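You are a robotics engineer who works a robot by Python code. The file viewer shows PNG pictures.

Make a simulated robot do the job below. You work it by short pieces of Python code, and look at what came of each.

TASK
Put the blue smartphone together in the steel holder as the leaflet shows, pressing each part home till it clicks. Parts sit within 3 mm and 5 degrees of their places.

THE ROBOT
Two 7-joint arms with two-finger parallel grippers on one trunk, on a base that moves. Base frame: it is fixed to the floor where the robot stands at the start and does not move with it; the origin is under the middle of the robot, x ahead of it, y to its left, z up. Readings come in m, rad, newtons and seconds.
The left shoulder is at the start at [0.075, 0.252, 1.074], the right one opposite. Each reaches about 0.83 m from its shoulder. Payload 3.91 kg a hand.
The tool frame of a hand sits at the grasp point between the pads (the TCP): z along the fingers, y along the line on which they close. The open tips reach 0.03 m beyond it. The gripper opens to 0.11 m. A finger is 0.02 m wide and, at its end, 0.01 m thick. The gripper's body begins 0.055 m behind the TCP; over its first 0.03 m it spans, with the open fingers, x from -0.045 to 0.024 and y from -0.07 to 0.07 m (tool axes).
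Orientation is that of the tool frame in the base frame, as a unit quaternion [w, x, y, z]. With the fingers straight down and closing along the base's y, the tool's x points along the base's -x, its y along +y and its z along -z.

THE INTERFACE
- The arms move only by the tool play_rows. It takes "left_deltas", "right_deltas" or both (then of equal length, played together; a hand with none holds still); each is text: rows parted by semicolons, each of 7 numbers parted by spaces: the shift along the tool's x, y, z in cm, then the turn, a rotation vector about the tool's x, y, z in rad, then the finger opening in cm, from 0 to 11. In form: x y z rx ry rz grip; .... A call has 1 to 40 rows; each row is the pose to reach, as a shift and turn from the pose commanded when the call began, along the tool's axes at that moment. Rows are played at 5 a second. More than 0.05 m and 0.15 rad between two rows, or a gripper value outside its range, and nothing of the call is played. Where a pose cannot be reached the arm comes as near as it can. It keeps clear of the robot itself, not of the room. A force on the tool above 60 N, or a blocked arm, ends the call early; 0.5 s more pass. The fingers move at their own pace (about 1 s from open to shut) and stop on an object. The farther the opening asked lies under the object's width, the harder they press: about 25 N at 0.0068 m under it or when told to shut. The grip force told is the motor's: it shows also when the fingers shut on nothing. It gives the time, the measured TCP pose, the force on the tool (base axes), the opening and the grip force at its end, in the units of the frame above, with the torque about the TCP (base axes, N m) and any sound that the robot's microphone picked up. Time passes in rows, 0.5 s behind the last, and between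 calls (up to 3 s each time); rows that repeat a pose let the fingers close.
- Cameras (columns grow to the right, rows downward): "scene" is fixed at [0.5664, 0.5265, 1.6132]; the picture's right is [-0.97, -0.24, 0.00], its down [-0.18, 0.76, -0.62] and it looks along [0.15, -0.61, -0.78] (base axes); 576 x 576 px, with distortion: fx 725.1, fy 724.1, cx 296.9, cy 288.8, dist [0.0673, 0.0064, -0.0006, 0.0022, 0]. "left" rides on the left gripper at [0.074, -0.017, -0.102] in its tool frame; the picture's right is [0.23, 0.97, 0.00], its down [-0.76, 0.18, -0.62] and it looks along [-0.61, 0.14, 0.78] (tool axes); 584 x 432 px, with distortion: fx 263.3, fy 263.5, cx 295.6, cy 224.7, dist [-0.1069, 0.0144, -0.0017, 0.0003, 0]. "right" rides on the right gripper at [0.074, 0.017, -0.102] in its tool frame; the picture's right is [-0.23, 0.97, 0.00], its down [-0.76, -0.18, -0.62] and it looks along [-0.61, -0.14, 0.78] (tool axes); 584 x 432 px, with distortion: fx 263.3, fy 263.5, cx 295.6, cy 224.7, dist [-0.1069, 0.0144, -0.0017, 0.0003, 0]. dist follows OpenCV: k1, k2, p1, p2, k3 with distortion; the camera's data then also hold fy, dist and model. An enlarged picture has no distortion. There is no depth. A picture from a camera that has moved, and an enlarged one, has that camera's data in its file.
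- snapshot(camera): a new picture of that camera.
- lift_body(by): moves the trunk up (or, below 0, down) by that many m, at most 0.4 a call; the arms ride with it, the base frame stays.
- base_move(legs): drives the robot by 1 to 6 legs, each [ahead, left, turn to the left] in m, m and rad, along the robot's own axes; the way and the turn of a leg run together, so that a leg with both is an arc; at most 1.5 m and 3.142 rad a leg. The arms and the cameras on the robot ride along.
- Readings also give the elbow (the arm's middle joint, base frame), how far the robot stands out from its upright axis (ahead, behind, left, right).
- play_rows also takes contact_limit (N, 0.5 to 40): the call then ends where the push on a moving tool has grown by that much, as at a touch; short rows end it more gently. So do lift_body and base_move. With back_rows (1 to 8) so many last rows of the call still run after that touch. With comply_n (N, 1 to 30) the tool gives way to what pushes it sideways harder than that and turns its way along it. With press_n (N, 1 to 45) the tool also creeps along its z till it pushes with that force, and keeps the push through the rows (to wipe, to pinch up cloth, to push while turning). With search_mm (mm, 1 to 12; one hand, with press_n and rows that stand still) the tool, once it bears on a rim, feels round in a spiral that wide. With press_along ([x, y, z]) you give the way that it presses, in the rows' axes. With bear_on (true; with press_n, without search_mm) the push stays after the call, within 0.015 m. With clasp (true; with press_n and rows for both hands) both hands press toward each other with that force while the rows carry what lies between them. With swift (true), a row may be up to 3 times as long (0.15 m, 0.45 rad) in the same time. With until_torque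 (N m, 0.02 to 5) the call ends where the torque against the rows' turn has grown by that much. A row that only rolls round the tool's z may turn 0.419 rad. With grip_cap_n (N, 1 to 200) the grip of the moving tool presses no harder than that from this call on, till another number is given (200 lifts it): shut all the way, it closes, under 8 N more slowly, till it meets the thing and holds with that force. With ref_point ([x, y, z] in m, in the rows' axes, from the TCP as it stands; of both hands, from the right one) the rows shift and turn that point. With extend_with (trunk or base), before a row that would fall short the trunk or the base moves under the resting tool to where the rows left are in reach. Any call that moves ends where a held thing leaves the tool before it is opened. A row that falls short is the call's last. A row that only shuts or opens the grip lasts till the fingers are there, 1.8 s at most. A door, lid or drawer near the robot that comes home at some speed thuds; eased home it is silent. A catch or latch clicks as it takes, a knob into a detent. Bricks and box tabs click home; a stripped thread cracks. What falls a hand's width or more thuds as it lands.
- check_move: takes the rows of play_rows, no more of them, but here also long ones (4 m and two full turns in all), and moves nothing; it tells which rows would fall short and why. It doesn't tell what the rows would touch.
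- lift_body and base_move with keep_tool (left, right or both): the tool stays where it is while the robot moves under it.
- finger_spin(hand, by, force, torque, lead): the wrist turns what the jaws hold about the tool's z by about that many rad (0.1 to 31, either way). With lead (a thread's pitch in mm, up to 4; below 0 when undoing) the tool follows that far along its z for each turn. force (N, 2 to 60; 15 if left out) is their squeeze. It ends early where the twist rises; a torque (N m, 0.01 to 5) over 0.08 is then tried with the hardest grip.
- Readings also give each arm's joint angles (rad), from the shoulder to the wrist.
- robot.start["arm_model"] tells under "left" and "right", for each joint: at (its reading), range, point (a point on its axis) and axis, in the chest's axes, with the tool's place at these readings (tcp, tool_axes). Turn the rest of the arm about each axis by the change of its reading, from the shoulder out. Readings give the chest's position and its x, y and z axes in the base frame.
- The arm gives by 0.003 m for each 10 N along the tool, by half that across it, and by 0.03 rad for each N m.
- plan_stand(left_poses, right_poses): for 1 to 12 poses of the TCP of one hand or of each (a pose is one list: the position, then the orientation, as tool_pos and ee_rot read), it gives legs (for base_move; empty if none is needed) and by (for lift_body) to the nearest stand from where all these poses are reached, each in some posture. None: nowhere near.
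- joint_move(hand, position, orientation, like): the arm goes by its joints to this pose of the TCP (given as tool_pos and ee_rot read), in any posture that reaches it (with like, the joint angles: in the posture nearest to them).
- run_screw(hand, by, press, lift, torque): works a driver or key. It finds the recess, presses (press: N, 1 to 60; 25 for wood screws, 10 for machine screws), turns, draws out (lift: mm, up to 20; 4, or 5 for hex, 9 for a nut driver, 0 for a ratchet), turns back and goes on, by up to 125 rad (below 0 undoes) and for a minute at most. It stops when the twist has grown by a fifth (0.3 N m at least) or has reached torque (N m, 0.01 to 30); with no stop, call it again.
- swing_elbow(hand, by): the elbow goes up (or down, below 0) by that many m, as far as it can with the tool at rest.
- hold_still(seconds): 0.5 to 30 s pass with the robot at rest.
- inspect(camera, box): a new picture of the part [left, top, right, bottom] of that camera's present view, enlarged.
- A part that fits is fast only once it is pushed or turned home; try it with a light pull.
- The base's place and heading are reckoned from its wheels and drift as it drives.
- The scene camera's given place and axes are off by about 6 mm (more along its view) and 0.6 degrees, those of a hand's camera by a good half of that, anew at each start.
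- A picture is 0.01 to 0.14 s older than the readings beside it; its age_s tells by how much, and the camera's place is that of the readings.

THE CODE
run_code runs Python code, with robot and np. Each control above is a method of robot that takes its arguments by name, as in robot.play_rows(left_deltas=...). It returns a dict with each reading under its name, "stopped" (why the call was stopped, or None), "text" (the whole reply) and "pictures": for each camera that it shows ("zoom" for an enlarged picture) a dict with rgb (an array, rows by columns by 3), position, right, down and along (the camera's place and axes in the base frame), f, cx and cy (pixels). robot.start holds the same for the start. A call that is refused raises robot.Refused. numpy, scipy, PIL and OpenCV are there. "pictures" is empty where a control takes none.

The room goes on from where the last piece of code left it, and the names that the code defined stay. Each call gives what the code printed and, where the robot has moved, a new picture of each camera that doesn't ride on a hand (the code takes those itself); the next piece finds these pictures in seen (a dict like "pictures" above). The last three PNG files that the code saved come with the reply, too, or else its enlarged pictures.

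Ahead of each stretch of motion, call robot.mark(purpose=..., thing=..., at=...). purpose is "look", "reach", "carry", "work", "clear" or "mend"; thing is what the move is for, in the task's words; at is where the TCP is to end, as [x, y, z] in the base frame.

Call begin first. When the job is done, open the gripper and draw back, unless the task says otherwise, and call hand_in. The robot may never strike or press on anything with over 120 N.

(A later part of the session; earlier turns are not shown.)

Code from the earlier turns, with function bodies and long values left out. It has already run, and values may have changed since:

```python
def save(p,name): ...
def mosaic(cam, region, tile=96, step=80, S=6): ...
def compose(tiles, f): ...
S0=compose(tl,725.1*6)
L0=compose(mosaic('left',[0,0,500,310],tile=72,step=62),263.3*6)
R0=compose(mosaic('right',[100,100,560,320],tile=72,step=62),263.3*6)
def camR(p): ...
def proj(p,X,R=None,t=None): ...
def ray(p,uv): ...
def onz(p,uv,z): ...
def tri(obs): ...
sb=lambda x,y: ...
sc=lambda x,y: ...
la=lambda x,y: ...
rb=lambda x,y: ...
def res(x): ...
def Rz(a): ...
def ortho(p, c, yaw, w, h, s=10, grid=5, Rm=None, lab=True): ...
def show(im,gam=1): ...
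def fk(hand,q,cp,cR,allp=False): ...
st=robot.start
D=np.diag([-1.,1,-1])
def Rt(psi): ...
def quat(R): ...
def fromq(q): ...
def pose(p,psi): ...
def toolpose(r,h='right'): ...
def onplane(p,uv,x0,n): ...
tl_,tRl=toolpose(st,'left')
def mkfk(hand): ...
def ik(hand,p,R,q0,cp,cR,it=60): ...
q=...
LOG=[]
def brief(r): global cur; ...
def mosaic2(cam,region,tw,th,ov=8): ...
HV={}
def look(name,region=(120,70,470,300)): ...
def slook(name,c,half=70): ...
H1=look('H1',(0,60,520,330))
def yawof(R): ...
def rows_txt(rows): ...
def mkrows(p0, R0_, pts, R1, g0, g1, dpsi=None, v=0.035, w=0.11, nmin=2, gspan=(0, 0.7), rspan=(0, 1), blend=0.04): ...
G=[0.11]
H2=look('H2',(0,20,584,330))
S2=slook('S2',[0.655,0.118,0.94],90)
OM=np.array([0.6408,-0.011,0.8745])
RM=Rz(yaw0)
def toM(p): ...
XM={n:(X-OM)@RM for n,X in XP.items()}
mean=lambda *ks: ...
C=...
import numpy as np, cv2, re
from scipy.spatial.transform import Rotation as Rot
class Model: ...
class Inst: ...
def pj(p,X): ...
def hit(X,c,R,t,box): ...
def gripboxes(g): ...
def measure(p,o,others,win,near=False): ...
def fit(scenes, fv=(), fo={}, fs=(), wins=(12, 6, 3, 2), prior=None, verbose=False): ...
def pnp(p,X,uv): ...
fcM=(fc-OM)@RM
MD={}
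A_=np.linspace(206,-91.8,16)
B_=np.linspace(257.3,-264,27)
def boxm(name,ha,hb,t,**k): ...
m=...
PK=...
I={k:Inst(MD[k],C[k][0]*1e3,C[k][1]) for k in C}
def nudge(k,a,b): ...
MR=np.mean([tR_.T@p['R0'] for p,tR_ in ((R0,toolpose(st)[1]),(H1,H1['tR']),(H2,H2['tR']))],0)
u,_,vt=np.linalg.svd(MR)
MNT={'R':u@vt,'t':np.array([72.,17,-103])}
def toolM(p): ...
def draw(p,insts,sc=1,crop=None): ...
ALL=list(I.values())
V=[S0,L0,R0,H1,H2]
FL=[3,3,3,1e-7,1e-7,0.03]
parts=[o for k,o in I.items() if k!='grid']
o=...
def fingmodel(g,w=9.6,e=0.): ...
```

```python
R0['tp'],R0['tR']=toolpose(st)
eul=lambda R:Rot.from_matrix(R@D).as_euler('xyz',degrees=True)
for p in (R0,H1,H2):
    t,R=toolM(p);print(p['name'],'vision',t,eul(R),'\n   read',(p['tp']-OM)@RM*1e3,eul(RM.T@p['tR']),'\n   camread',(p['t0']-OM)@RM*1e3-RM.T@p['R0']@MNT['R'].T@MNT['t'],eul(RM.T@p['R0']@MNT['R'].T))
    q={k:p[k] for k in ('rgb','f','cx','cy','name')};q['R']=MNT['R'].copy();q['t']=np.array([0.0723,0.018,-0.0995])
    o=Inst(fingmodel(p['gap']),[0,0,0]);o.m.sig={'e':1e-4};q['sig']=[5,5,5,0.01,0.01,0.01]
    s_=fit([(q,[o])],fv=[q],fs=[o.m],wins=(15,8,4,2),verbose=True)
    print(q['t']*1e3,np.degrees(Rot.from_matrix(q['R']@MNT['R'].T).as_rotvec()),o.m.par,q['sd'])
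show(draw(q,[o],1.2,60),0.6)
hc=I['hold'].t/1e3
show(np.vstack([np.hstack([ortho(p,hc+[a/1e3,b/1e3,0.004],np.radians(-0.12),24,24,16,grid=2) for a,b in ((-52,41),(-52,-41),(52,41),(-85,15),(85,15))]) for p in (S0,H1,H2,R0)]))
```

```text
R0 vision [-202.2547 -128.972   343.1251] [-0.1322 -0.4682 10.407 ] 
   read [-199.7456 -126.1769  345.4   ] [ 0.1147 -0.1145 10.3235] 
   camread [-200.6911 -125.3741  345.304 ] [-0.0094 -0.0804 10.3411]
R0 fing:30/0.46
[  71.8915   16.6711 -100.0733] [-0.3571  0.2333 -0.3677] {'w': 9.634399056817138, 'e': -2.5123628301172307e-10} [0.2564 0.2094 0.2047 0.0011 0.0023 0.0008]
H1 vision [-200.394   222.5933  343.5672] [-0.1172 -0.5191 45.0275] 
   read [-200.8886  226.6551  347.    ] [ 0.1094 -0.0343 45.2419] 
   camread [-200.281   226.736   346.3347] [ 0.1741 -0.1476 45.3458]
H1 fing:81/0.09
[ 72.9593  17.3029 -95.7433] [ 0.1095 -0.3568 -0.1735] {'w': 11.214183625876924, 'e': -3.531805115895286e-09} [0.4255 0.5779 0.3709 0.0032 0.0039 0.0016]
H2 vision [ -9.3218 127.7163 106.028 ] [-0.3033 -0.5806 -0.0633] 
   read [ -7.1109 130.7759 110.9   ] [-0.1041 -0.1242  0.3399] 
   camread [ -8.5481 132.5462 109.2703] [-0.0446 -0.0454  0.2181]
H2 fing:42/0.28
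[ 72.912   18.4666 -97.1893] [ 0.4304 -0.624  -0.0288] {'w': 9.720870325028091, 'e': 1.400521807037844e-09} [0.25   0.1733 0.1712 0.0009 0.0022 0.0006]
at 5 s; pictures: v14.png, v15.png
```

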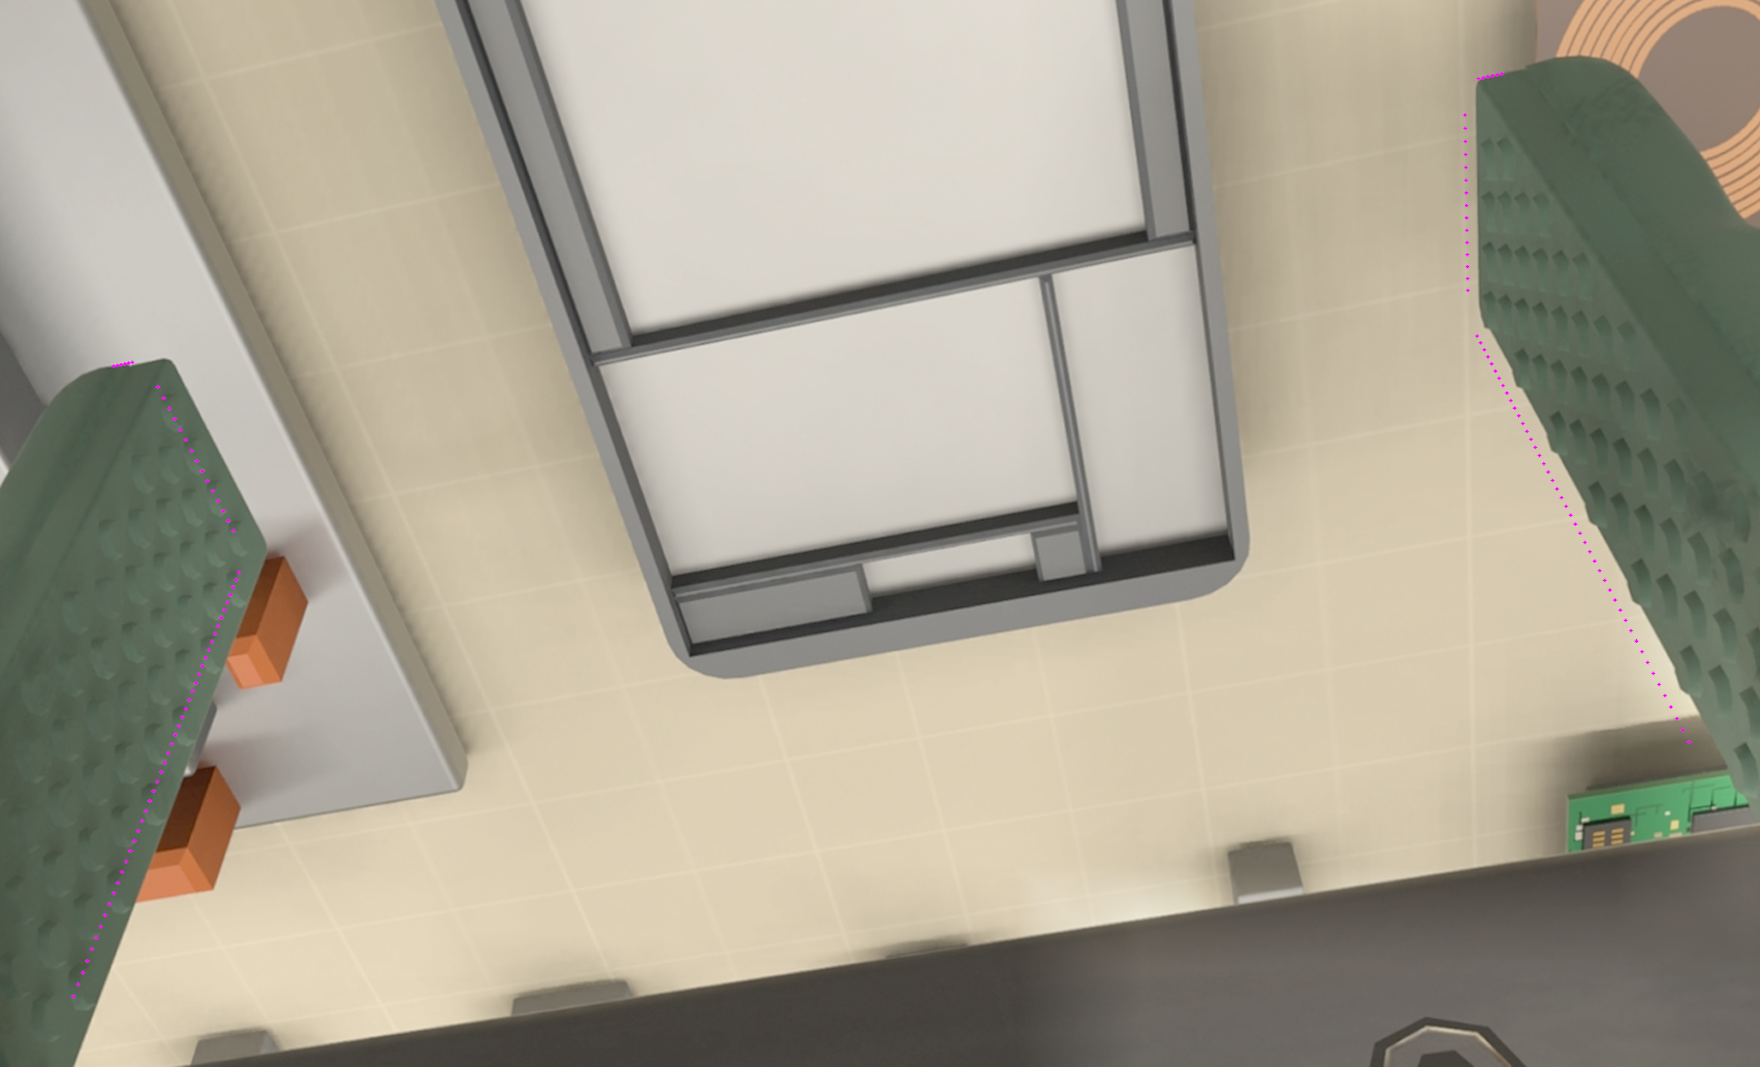

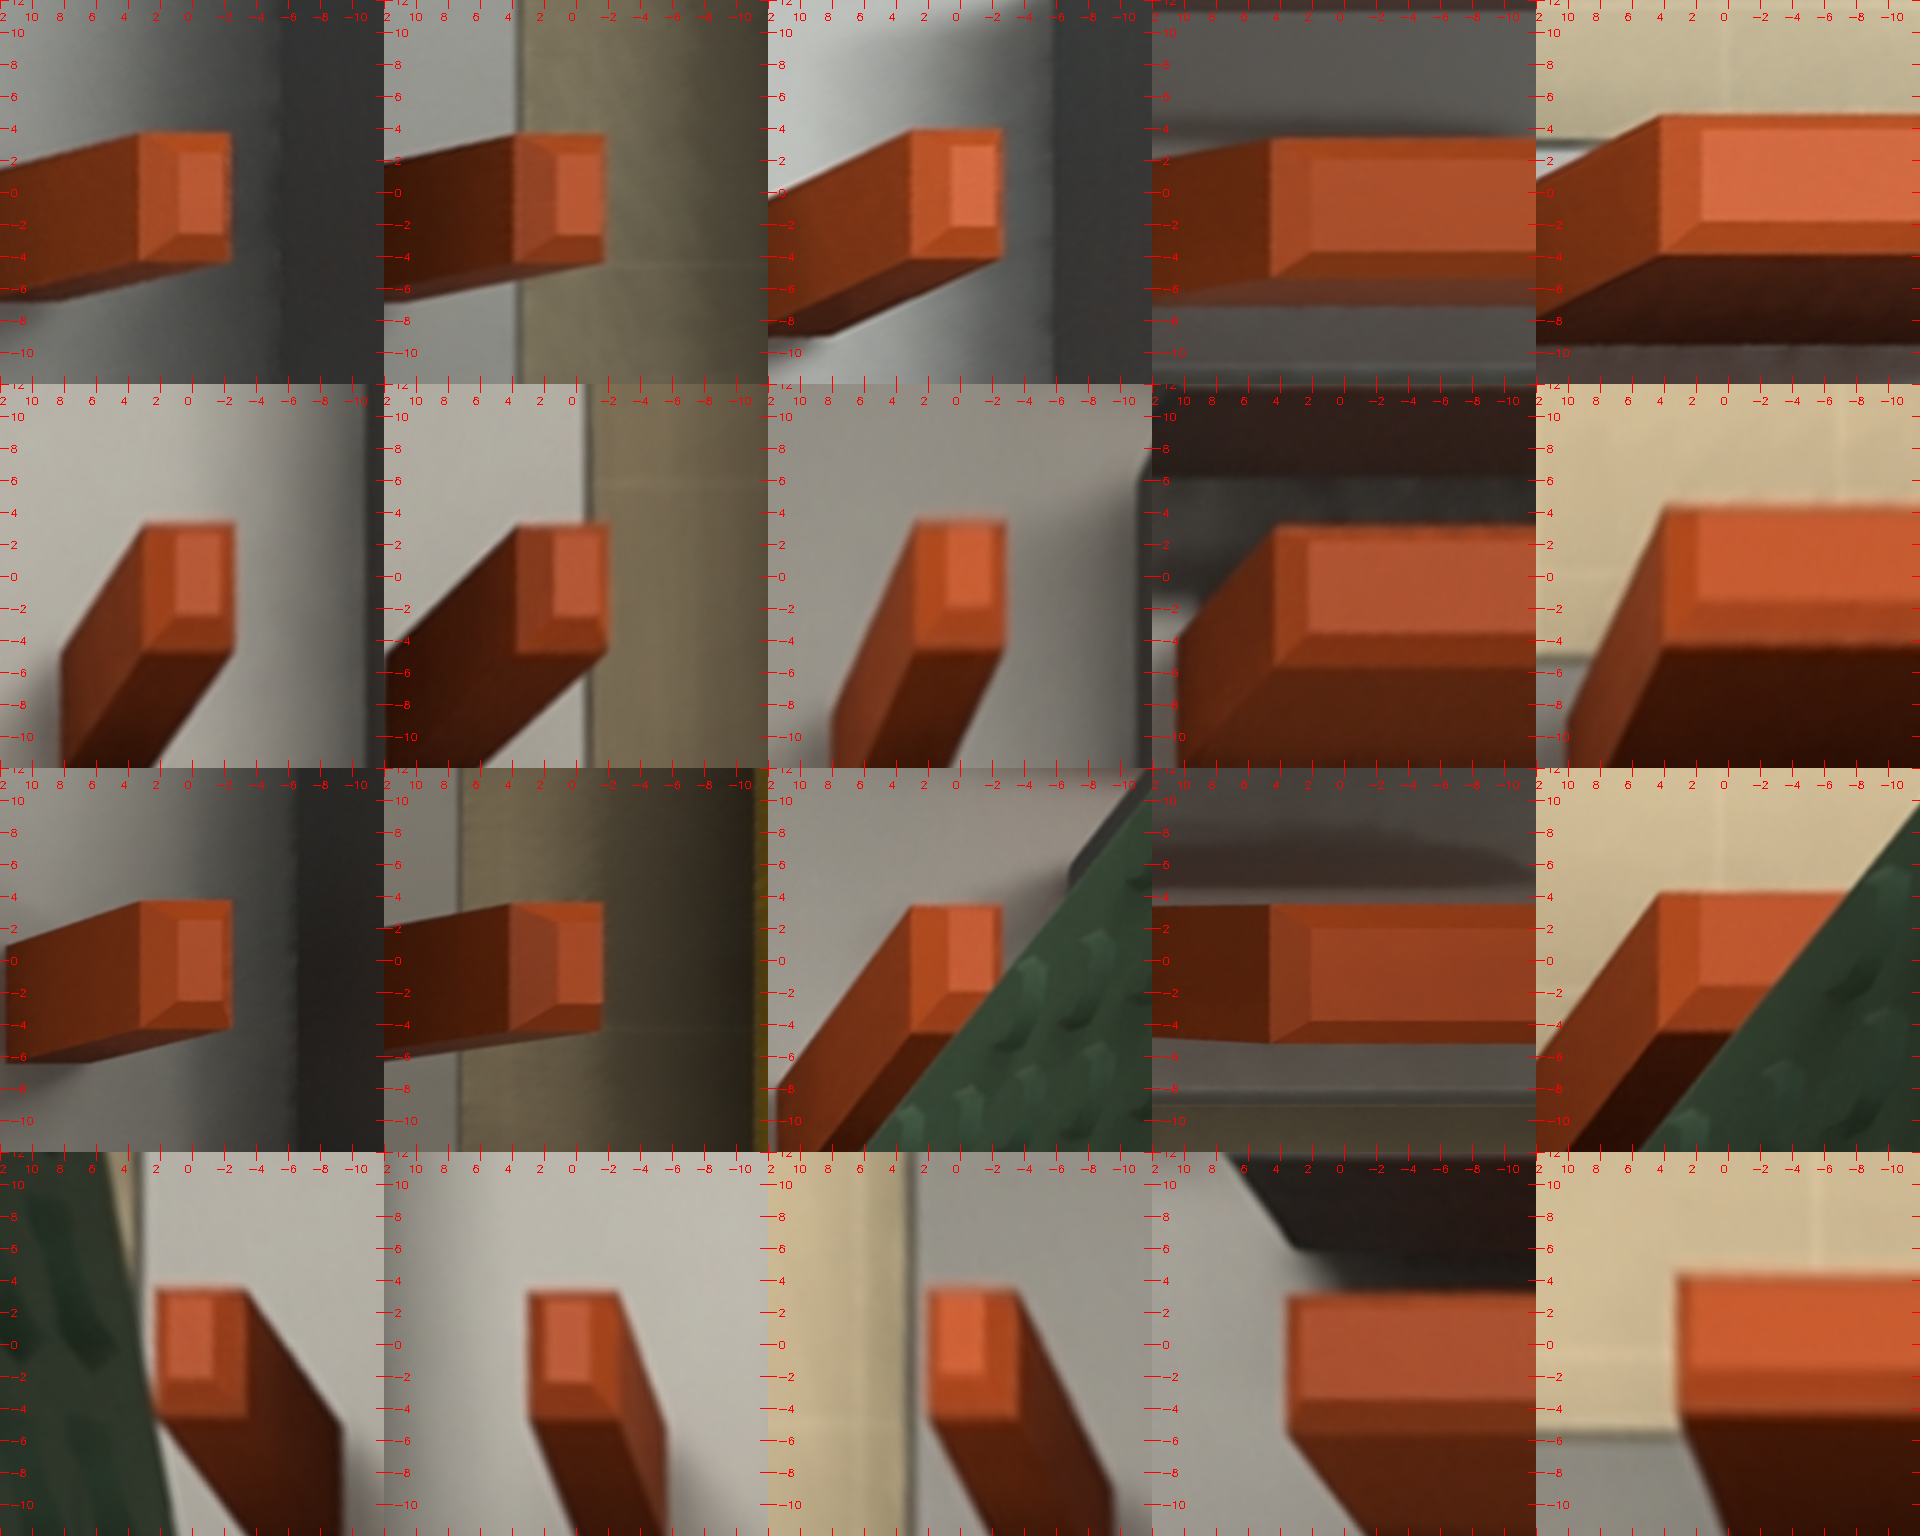

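```python
m=Model('hold',pa=52.3,pb=40.85,ua=4.0,ub=2.85,ea=85.8,ew=4.4,eb=19.1,sz=2.8,tz=4.3,ch=1.5)
for sa in '+-':
    for sb_ in '+-':
        m.rect(sa+'pa-ua',sa+'pa+ua',sb_+'pb-ub',sb_+'pb+ub','sz',step=1.2)
        m.rect(sa+'pa-ua+ch',sa+'pa+ua-ch',sb_+'pb-ub+ch',sb_+'pb+ub-ch','tz',facing=1,trim=0.5,step=1)
    m.rect(sa+'ea-ew',sa+'ea+ew','-eb','eb','sz',step=2);m.rect(sa+'ea-ew+ch',sa+'ea+ew-ch','-eb+ch','eb-ch','tz',facing=1,step=2)
m.done(MD['hold'].occ);MD['hold']=m;I['hold'].m=m;I['hold'].t+=[0.2,-0.33,0]
_=fit([(p,[I['hold']],ALL) for p in V],fo={I['hold']:[2,2,0,0,0,0.01]},fs=[m],wins=(4,2,2),verbose=True);print(I['hold'],m.par)
def green(p):
    a=p['rgb'].astype(float);g=((a[...,1]-a[...,0])/(a.sum(2)+20)>0.04)&(a[...,1]<110)&(a[...,1]>a[...,2])
    g=cv2.morphologyEx(g.astype(np.uint8),cv2.MORPH_CLOSE,np.ones((9,9),np.uint8));g=cv2.morphologyEx(g,cv2.MORPH_OPEN,np.ones((9,9),np.uint8))
    return np.ascontiguousarray(np.repeat((50+150*g)[...,None],3,2).astype(np.uint8))
# tilt of the mount from the readings
dR=np.mean([Rot.from_matrix((RM.T@p['R0']@MNT['R'].T).T@toolM(p)[1]).as_rotvec() for p in (R0,H1,H2)],0);print(np.degrees(dR));dR[2]=0
MNT['R']=Rot.from_rotvec(dR).as_matrix()@MNT['R'];MR0=u@vt
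for p in (R0,H1,H2):
    q={k:p[k] for k in ('rgb','f','cx','cy','name')};q['R']=MNT['R'].copy();q['t']=np.array([0.0723,0.018,-0.0995])
    o=Inst(fingmodel(p['gap']),[0,0,0]);o.m.sig={'e':1e-4};q['sig']=[5,5,5,0.0005,0.0005,0.01]
    q['rgb']=green(p);fit([(q,[o])],fv=[q],wins=(50,30,10,4))
    q['rgb']=p['rgb'];s_=fit([(q,[o])],fv=[q],fs=[o.m],wins=(5,3,2),verbose=True)
    print(q['t']*1e3,np.degrees(Rot.from_matrix(q['R']@MNT['R'].T).as_rotvec()),o.m.par,q['sd'])
show(draw(q,[o],1.0,60),0.6)
```

```text
S0 hold:203/0.08
L0 hold:123/0.13
R0 hold:181/0.10
H1 hold:203/0.09
H2 hold:106/0.12
hold t=[ 0.37 -0.92 21.45] ang=[-0.    0.   -0.12] {'pa': 52.1446618967327, 'pb': 40.76594056460693, 'ua': 4.038503644922775, 'ub': 2.881599451089581, 'ea': 85.85325371428414, 'ew': 4.383602595426721, 'eb': 18.82487717175695, 'sz': 3.051451178186789, 'tz': 4.591510681243505, 'ch': 1.5136147483030657}
[ 0.2253 -0.4313  0.1786]
R0 fing:133/0.06
[ 73.4083  16.7227 -99.4313] [-0.0235  0.0048  0.0297] {'w': 9.568102779552623, 'e': -5.010355910773541e-10} [0.0516 0.0662 0.0403 0.0003 0.0004 0.0003]
H1 fing:133/0.10
[ 73.2811  16.6529 -99.2093] [-0.0408  0.0069  0.0106] {'w': 9.552078440100868, 'e': -3.973435343782139e-10} [0.0509 0.0656 0.04   0.0003 0.0004 0.0003]
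H2 fing:130/0.21
[ 73.3157  16.7046 -99.4119] [-0.024   0.0322  0.0188] {'w': 9.58636500552105, 'e': -4.2066847639509587e-10} [0.0532 0.0678 0.0428 0.0003 0.0005 0.0003]
at 5 s; pictures: v16.png
```

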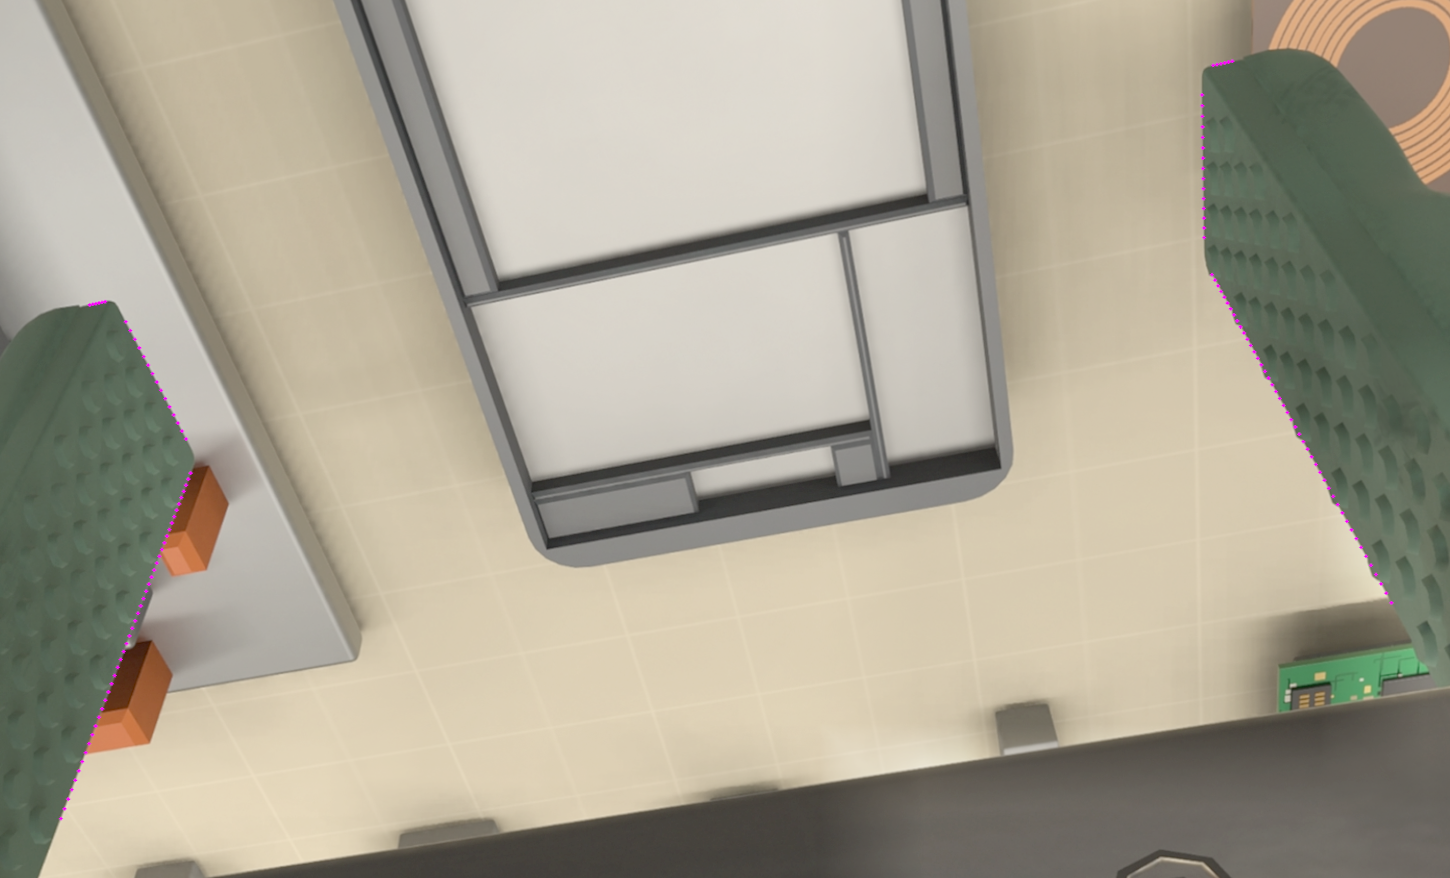

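```python
MNT['t']=np.array([73.33,16.69,-99.35])
t,R=toolM(H2);print(t,eul(R))
ims=[]
for e in (0,0.6,1.2):
    k=1+e/50.15;c=H2['t']*1e3
    X=np.array([[x,-50.15,30] for x in np.arange(1.5,9.6,1)]+[[9.57,-50.15,z] for z in np.arange(10,30,2)]+[[9.57,y,30] for y in (-51,-52,-53,50.15,51,52,53)])@R.T+t
    X=c+(X-c)*k;uv=pj(S2,X)[0]
    im=cv2.resize(S2['rgb'][220:330,650:750],None,fx=6,fy=6,interpolation=cv2.INTER_CUBIC)
    for q_ in uv: cv2.circle(im,tuple(int(v) for v in (q_-[650,220]+0.5)*6),2,(255,0,255),-1)
    ims.append(im)
show(np.hstack(ims),0.6)
```

```text
[ -8.7719 128.4336 109.0659] [-0.078  -0.1493 -0.0647]
at 5 s; pictures: v17.png
```

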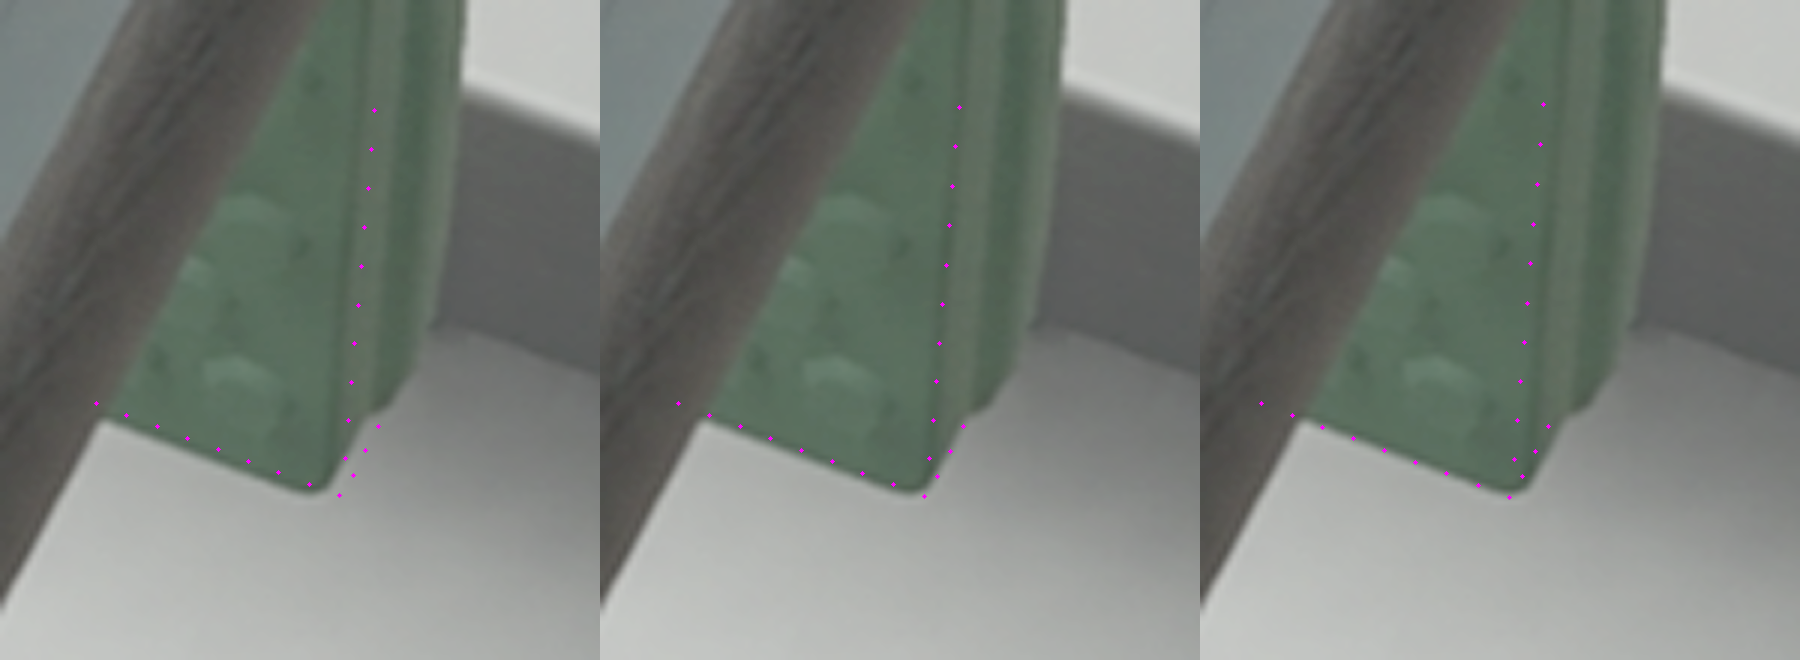

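```python
MNT['t']=np.array([74.5,16.96,-101.4])
T={}
T['t'],T['R']=toolM(H2)
OFF=np.array([0.3,3.5,3.0])
def toB(t): return [round(float(v),4) for v in OM+RM@(np.array(t)+OFF)/1e3]
def readM(r):
    p,R=toolpose(r);return (p-OM)@RM*1e3-OFF,RM.T@R
def mark(pu,th,t): robot.mark(purpose=pu,thing=th,at=toB(t))
def short(r):
    global cur
    cur=r;LOG.append({k:v for k,v in r.items() if k!='pictures'})
    skip=('left_','stands','chest','trunk travel','time_s','right_tool','right_ee','right_wrist','right_fing','right_grip','right_joint','right_elbow','robot x','right joints allow')
    t,R=readM(r)
    print('t=%.1f'%r['time_s'],'read',t.round(1),eul(R).round(1),'F',(np.array(r['right_wrist_force'])@RM).round(1),'Tq',(np.array(r['right_wrist_torque'])@RM).round(2),'gap',r['right_finger_gap'],'gf',r['right_gripper_force'],'q',np.round(r['right_joint angles'],2),'chz',r['chest position'][2],'|',' / '.join(l for l in r['text'].split('\n') if not l.startswith(skip)))
def plan(pts,R=None,g=None,**k):
    R=T['R'] if R is None else (Rt(R) if np.isscalar(R) else R);g=G[0] if g is None else g/1e3
    return mkrows(T['t']/1e3,T['R'],np.array(pts,float).reshape(-1,3)/1e3,R,G[0],g,**k),R,g
def go(pts,R=None,g=None,then=None,opts={},check=False,**k):
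    rows,R,g=plan(pts,R,g,**k)
    if then is not None:
        rows.append(list(rows[-1]));rows.append(rows[-1][:6]+[then/10]);g=then/1e3
    if check:
        c=robot.check_move(right_deltas=rows_txt(rows))['text']
        if 'every row is in reach' not in c: raise Exception(c)
    r=robot.play_rows(right_deltas=rows_txt(rows),**opts);short(r);G[0]=g
    if r['stopped']: T['t'],T['R']=readM(r)
    else: T['t']=np.array(pts,float).reshape(-1,3)[-1].copy();T['R']=R.copy()
    return r
def grip(g,**o):
    r=robot.play_rows(right_deltas=rows_txt([[0]*6+[g/10]]),**o);short(r);G[0]=g/1e3;return r
HELD={}
def loc(name=None,region=(90,20,500,290),skip=(),p=None):
    name=name or 'H%d'%(len(HV)+1)
    if p is None: p=look(name,region)
    p['tool']=toolM
    Rr=RM.T@p['R0']@MR0.T;Rr=Rz(np.radians(-0.3))@Rr;tr=0.5*(readM(cur)[0]+(p['t0']-OM)@RM*1e3-Rr@[72.7,17.6,-102.2]-OFF)
    skip=set(skip)|set(HELD);stat=[o for k,o in I.items() if k not in skip]
    best=None
    for t,R in ((T['t'],T['R']),(tr,Rr),((T['t']+tr)/2,Rr)):
        p['R']=R@MNT['R'];p['t']=(t+R@MNT['t'])/1e3
        for k,(a,B) in HELD.items(): I[k].t=t+R@a;I[k].R=R@B
        s_=fit([(p,stat,list(I.values()))],fv=[p],wins=(25,12,6,3,2))
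        sc=sum((np.abs(x[4])<0.5).sum() for x in s_)
        if best is None or sc>best[0]: best=(sc,p['R'].copy(),p['t'].copy(),s_,p['sd'])
    _,p['R'],p['t'],s_,sd=best
    t,R=toolM(p)
    print(name,'tool',t.round(2),eul(R).round(2),'vs expected',(t-T['t']).round(2),'| inl',best[0],' '.join('%s:%d/%.2f'%x[1:4] for x in s_),'sd',sd[:3].round(2))
    p['exp']=(T['t'].copy(),T['R'].copy());T['t'],T['R']=t,R
    for k,(a,B) in HELD.items(): I[k].t=t+R@a;I[k].R=R@B
    p['I']={k:o for k,o in I.items() if k not in HELD}
    return p
def attach(k):
    I0.setdefault(k,I[k]);I[k]=I[k].copy();HELD[k]=((I[k].t-T['t'])@T['R'],T['R'].T@I[k].R)
def track(k,views,sig=(2,2,1,0.02,0.02,0.03),wins=(12,6,3,2)):
    o=I[k];s_=fit([(p,[o],[]) for p in views],fo={o:sig},wins=wins)
    print(o,' '.join('%s:%d/%.2f'%(x[0],x[2],x[3]) for x in s_),'sd',o.sd[:3].round(2),np.degrees(o.sd[3:]).round(2))
    if k in HELD:
        old=HELD[k][0];HELD[k]=((o.t-T['t'])@T['R'],T['R'].T@o.R);print('  in hand',HELD[k][0].round(2),'change',(HELD[k][0]-old).round(2))
def toolfor(k,t,R):
    a,B=HELD[k];Rn=R@B.T;return np.array(t)-Rn@a,Rn
I0={}
for p in V: p['I']=dict(I)
f=I['frame'];tg=[f.t[0],f.t[1],35.5]
mark('reach','phone frame',tg)
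go([tg],-0.12,92,v=0.025)
H3=loc()
```

```text
t=6.4 read [ -7.9 127.2  35. ] [-0.1 -0.   0.3] F [0.2 0.8 1. ] Tq [ 0.03  0.03 -0.02] gap 0.0913 gf 0.2 q [ 2.27  1.03 -1.68  1.92 -1.49  1.57 -1.47] chz 1.0855 | 
H3 tool [ -7.1  128.02  35.02] [-0.15 -0.07 -0.1 ] vs expected [-0.56 -0.56 -0.48] | inl 444 cam:21/0.20 coil:56/0.14 grid:75/0.26 frame:364/0.20 hold:21/0.16 sd [0.02 0.01 0.01]
at 6 s; pictures: scene, 228_zoom.png, 229_zoom.png, 230_zoom.png
```

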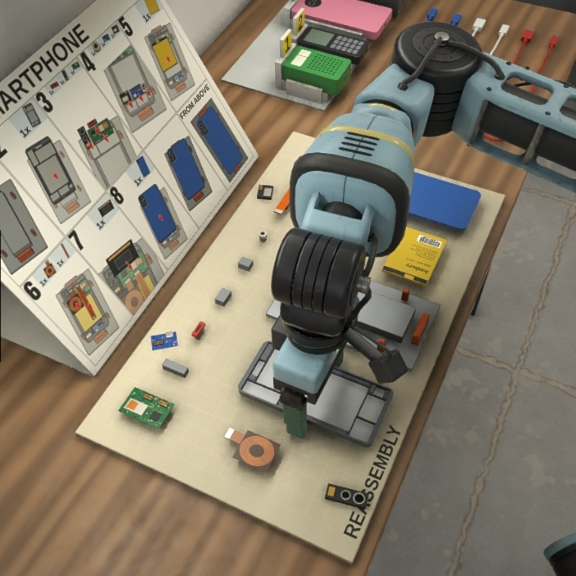

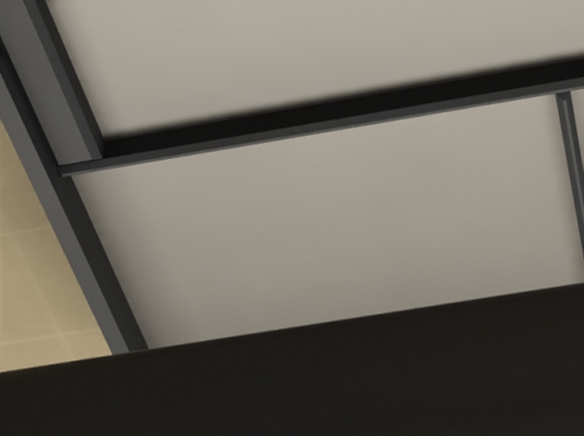

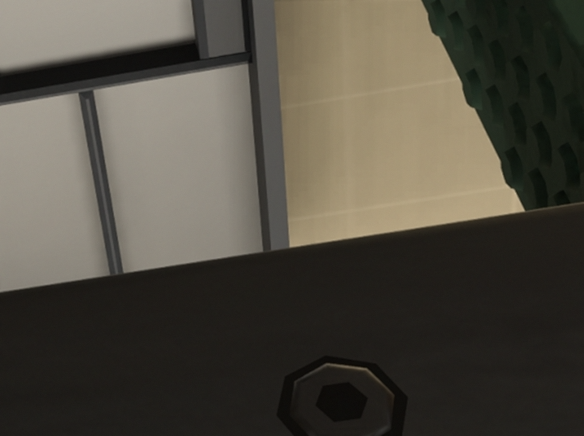

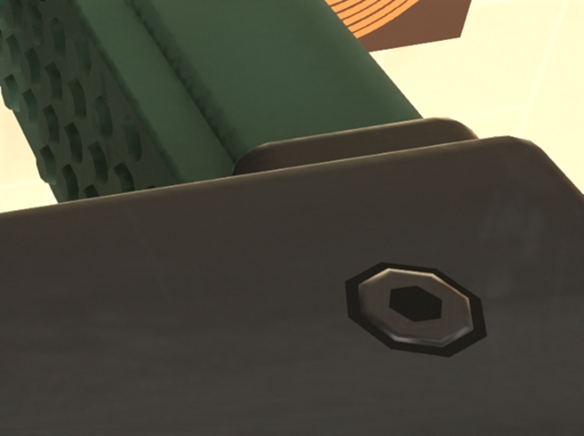

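```python
r=grip(66)
attach('frame');HELD['frame'][0][1]=0
h=I['hold'];ft=h.t+[0,0,8.29]
t,R=toolfor('frame',ft,h.R)
if 0.070<r['right_finger_gap']<0.077:
    mark('carry','phone frame',t)
    go([T['t']+[0,0,42],t+[0,0,31],t+[0,0,8]],R,blend=0.025,v=0.03)
    H4=loc();S4=slook('S4',ft/1e3,90)
    track('frame',[H4,S4]);print(I['frame'].t-ft)
    show(draw(H4,[I['frame'],I['hold']],0.5));show(S4['rgb'])
```

```text
t=7.2 read [ -8.  127.3  35.1] [-0.1 -0.   0.3] F [ 0.6 -0.4  0. ] Tq [-0.    0.01 -0.01] gap 0.0746 gf 20.7 q [ 2.27  1.03 -1.68  1.92 -1.49  1.57 -1.47] chz 1.0855 | right_mean force: [-0.11, -0.05, 0.21]
t=9.3 read [ 0.3 -2.4 55.3] [-0.2 -0.   0.3] F [ 0.4  0.2 -1.5] Tq [ 0.   -0.02  0.03] gap 0.0746 gf 21.1 q [ 2.34  1.43 -1.65  2.14 -1.47  1.67 -1.64] chz 1.0862 | 
H4 tool [ 0.14 -1.94 55.29] [-0.21 -0.06 -0.04] vs expected [ 0.33 -1.06  0.65] | inl 292 bat:158/0.22 grid:102/0.21 hold:24/0.33 cover:95/0.30 sd [0.03 0.02 0.01]
frame t=[ 0.79 -2.09 38.21] ang=[-0.08  0.   -0.07] H4:346/0.20 S4:388/0.16 sd [0.   0.   0.01] [0.02 0.01 0.  ]
  in hand [-0.63 -0.08 17.08] change [-0.09 -0.08  0.18]
[ 0.4137 -1.1618  8.4719]
at 9 s; pictures: scene, v18.png, v19.png
```

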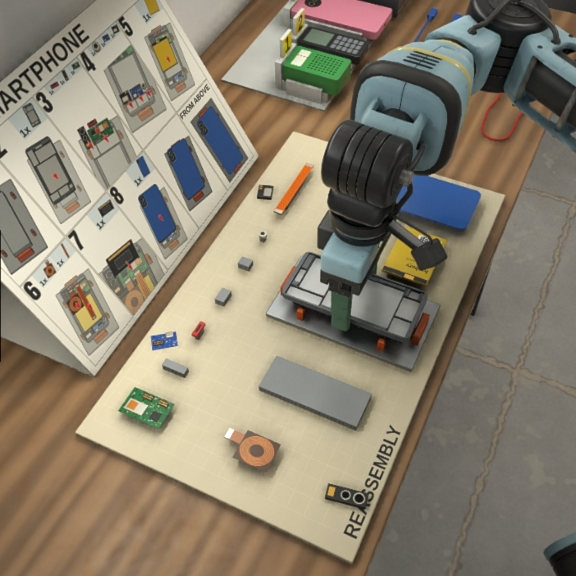

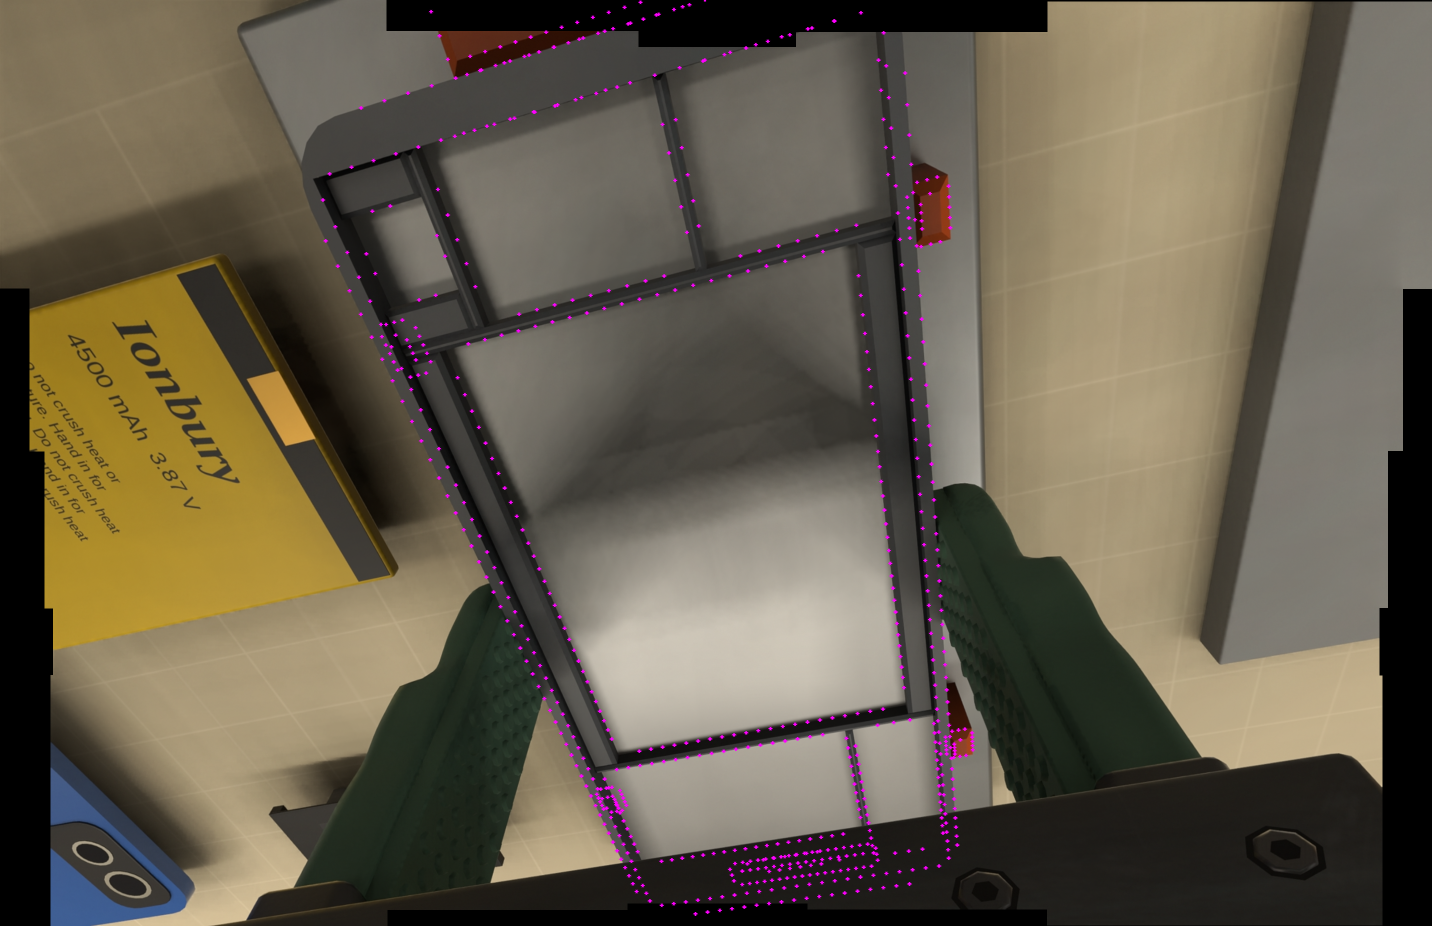

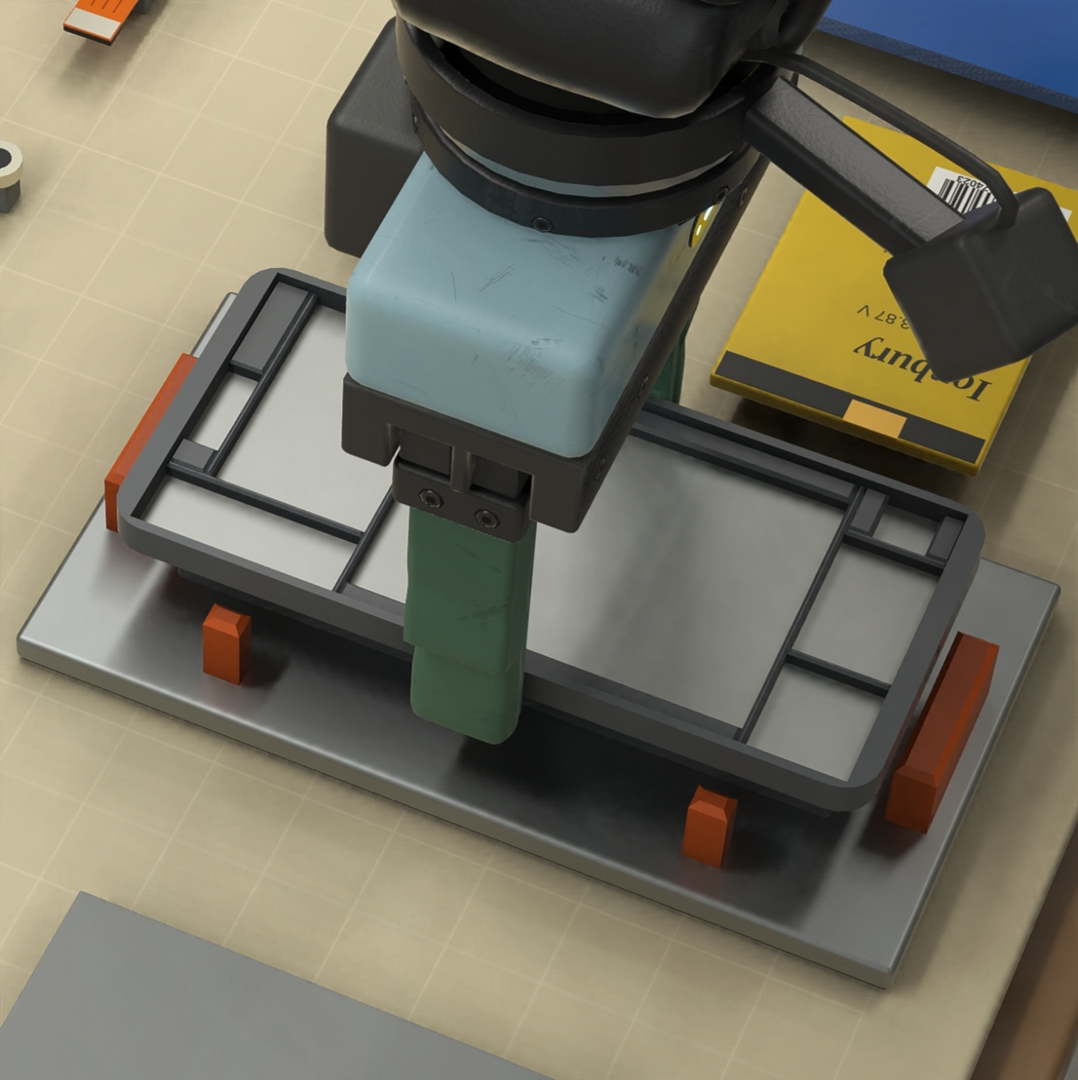

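```python
def steps(pts,R=None,g=None,**o):
    # one row per point
    R=T['R'] if R is None else R;pts=np.array(pts,float).reshape(-1,3)
    gs=[G[0]*1e3]*len(pts) if g is None else (list(g) if np.ndim(g) else [g]*len(pts))
    rv=list(Rot.from_matrix(T['R'].T@R).as_rotvec())
    r=robot.play_rows(right_deltas=rows_txt([list((p-T['t'])@T['R']/10)+rv+[gg/10] for p,gg in zip(pts,gs)]),**o);short(r);G[0]=gs[-1]/1e3
    if r['stopped']: T['t'],T['R']=readM(r)
    else: T['t'],T['R']=pts[-1].copy(),R.copy()
    return r
up=lambda t,*zs:[np.array(t)+[0,0,z] for z in zs]
t,R=toolfor('frame',ft,h.R)
mark('work','phone frame',t)
r=steps(up(t,7,5,3,1,-1,-2.5,-3.5),R)
T['t']=t
H5=loc();S5=slook('S5',ft/1e3,90)
track('frame',[H5,S5]);print(I['frame'].t-ft)
show(S5['rgb'])
```

```text
t=10.9 read [ 0.1 -0.5 47.5] [-0.1 -0.1  0.1] F [ 2.4 -3.  10.4] Tq [-0.18  0.12 -0.02] gap 0.0746 gf 21.0 q [ 2.32  1.43 -1.66  2.14 -1.49  1.65 -1.64] chz 1.0851 | heard: snap
H5 tool [-0.3  -0.77 47.3 ] [-0.12 -0.1  -0.11] vs expected [-0.03  0.03  0.49] | inl 254 bat:148/0.33 grid:90/0.25 hold:38/0.22 cover:67/0.31 sd [0.03 0.02 0.01]
frame t=[ 0.36 -0.9  30.25] ang=[-0.03 -0.02 -0.13] H5:344/0.21 S5:400/0.18 sd [0.   0.   0.01] [0.02 0.01 0.  ]
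  in hand [-0.63 -0.09 17.05] change [-0.01 -0.01 -0.03]
[-0.0092  0.0285  0.516 ]
at 11 s; pictures: scene, v20.png
```

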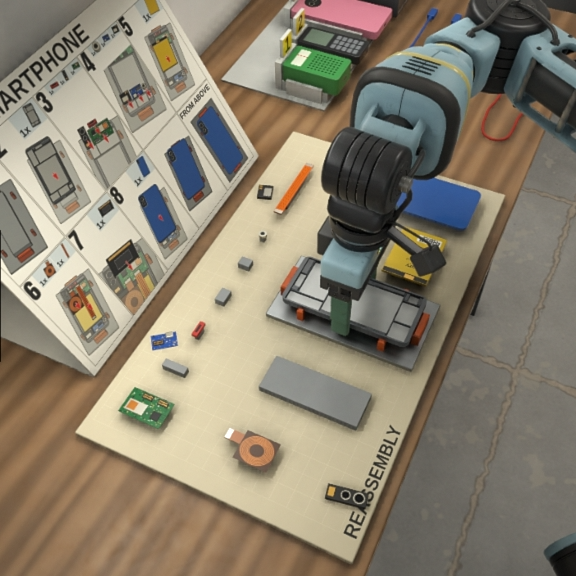

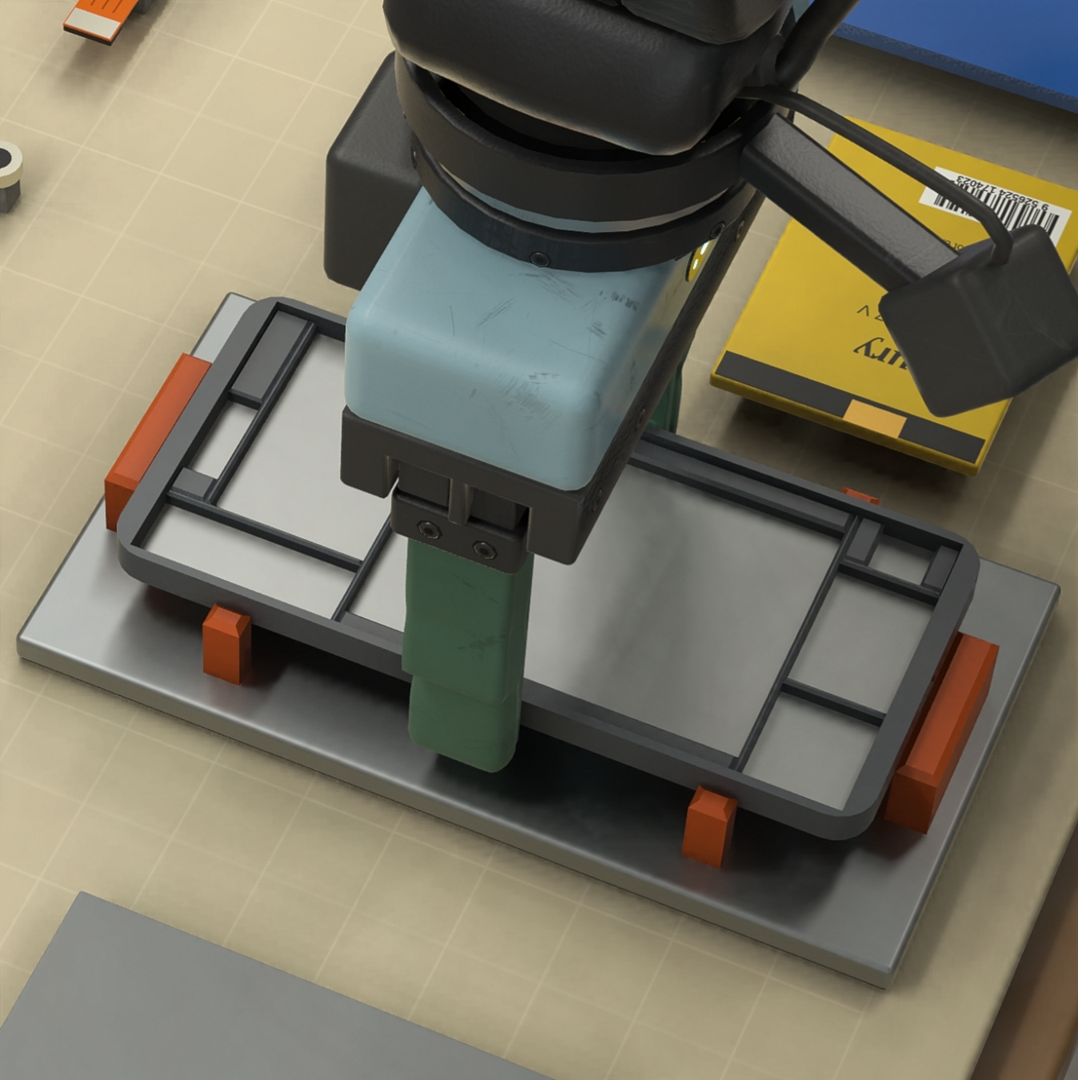

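```python
seat=T['t'].copy();T['t']=t+[0,0,-3.5]
mark('work','phone frame',seat+[0,0,1])
r=steps([t+[0,0,-0.5],t+[0,0,1.8]])
Fz=r['right_wrist_force'][2]
if Fz<-1.5:
    del HELD['frame'];I['frame'].R=I['hold'].R.copy()
    MD['stand']=Model('stand',x=0);MD['stand'].seg((0,0,0),(3,0,0),w=0);MD['stand'].done([(-58,58,-25,25,-11,0)]);I['fstand']=Inst(MD['stand'],[-6.5,128.6,10.5])
    H5['I']['frame']=I['frame']
    mark('clear','phone frame',seat+[0,0,35])
    grip(88)
    e=I['ear'];eg=np.array([e.t[0]-6.6,e.t[1],30+14.2-2.2])
    mark('reach','red earpiece',eg)
    go([T['t']+[0,0,45],eg+[0,0,45],eg+[0,0,10]],0.1,34,gspan=(0.35,0.85),blend=0.03)
    H6=loc(skip=['ear']);track('ear',[H6,S0],sig=FL)
    show(draw(H6,[I['ear']],1.5,300))
```

```text
t=11.5 read [ 0.1 -0.5 47.5] [-0.1 -0.1  0.1] F [ 0.1 -2.6 -3. ] Tq [ 0.16 -0.07  0.04] gap 0.0746 gf 20.7 q [ 2.32  1.43 -1.66  2.14 -1.48  1.65 -1.64] chz 1.0853 | 
t=12.1 read [-0.5 -0.4 47.4] [0.3 0.1 0.2] F [ 1.  -0.3 -0.1] Tq [ 0.01 -0.01 -0.02] gap 0.0886 gf 0.0 q [ 2.32  1.43 -1.65  2.14 -1.48  1.65 -1.64] chz 1.0854 | right_mean force: [0.52, -1.0, -0.37]
t=14.7 read [149.3 110.2  51.5] [0.3 0.3 0.2] F [ 0.  -0.1 -0.6] Tq [0.02 0.   0.  ] gap 0.0345 gf 0.1 q [ 2.29  0.97 -1.69  1.33 -1.48  1.61 -1.99] chz 1.0834 | 
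H6 tool [150.49 109.46  51.04] [ 0.31  0.14 -0.13] vs expected [ 1.08  0.56 -0.96] | inl 311 mb:92/0.22 sub:8/0.21 grid:271/0.22 frame:13/0.96 hold:10/0.23 sd [0.02 0.02 0.01]
ear t=[155.96 108.99  14.18] ang=[-0.    0.   -0.02] H6:56/0.16 S0:56/0.05 sd [0.04 0.02 0.08] [0.  0.  0.1]
at 15 s; pictures: scene, v21.png
```

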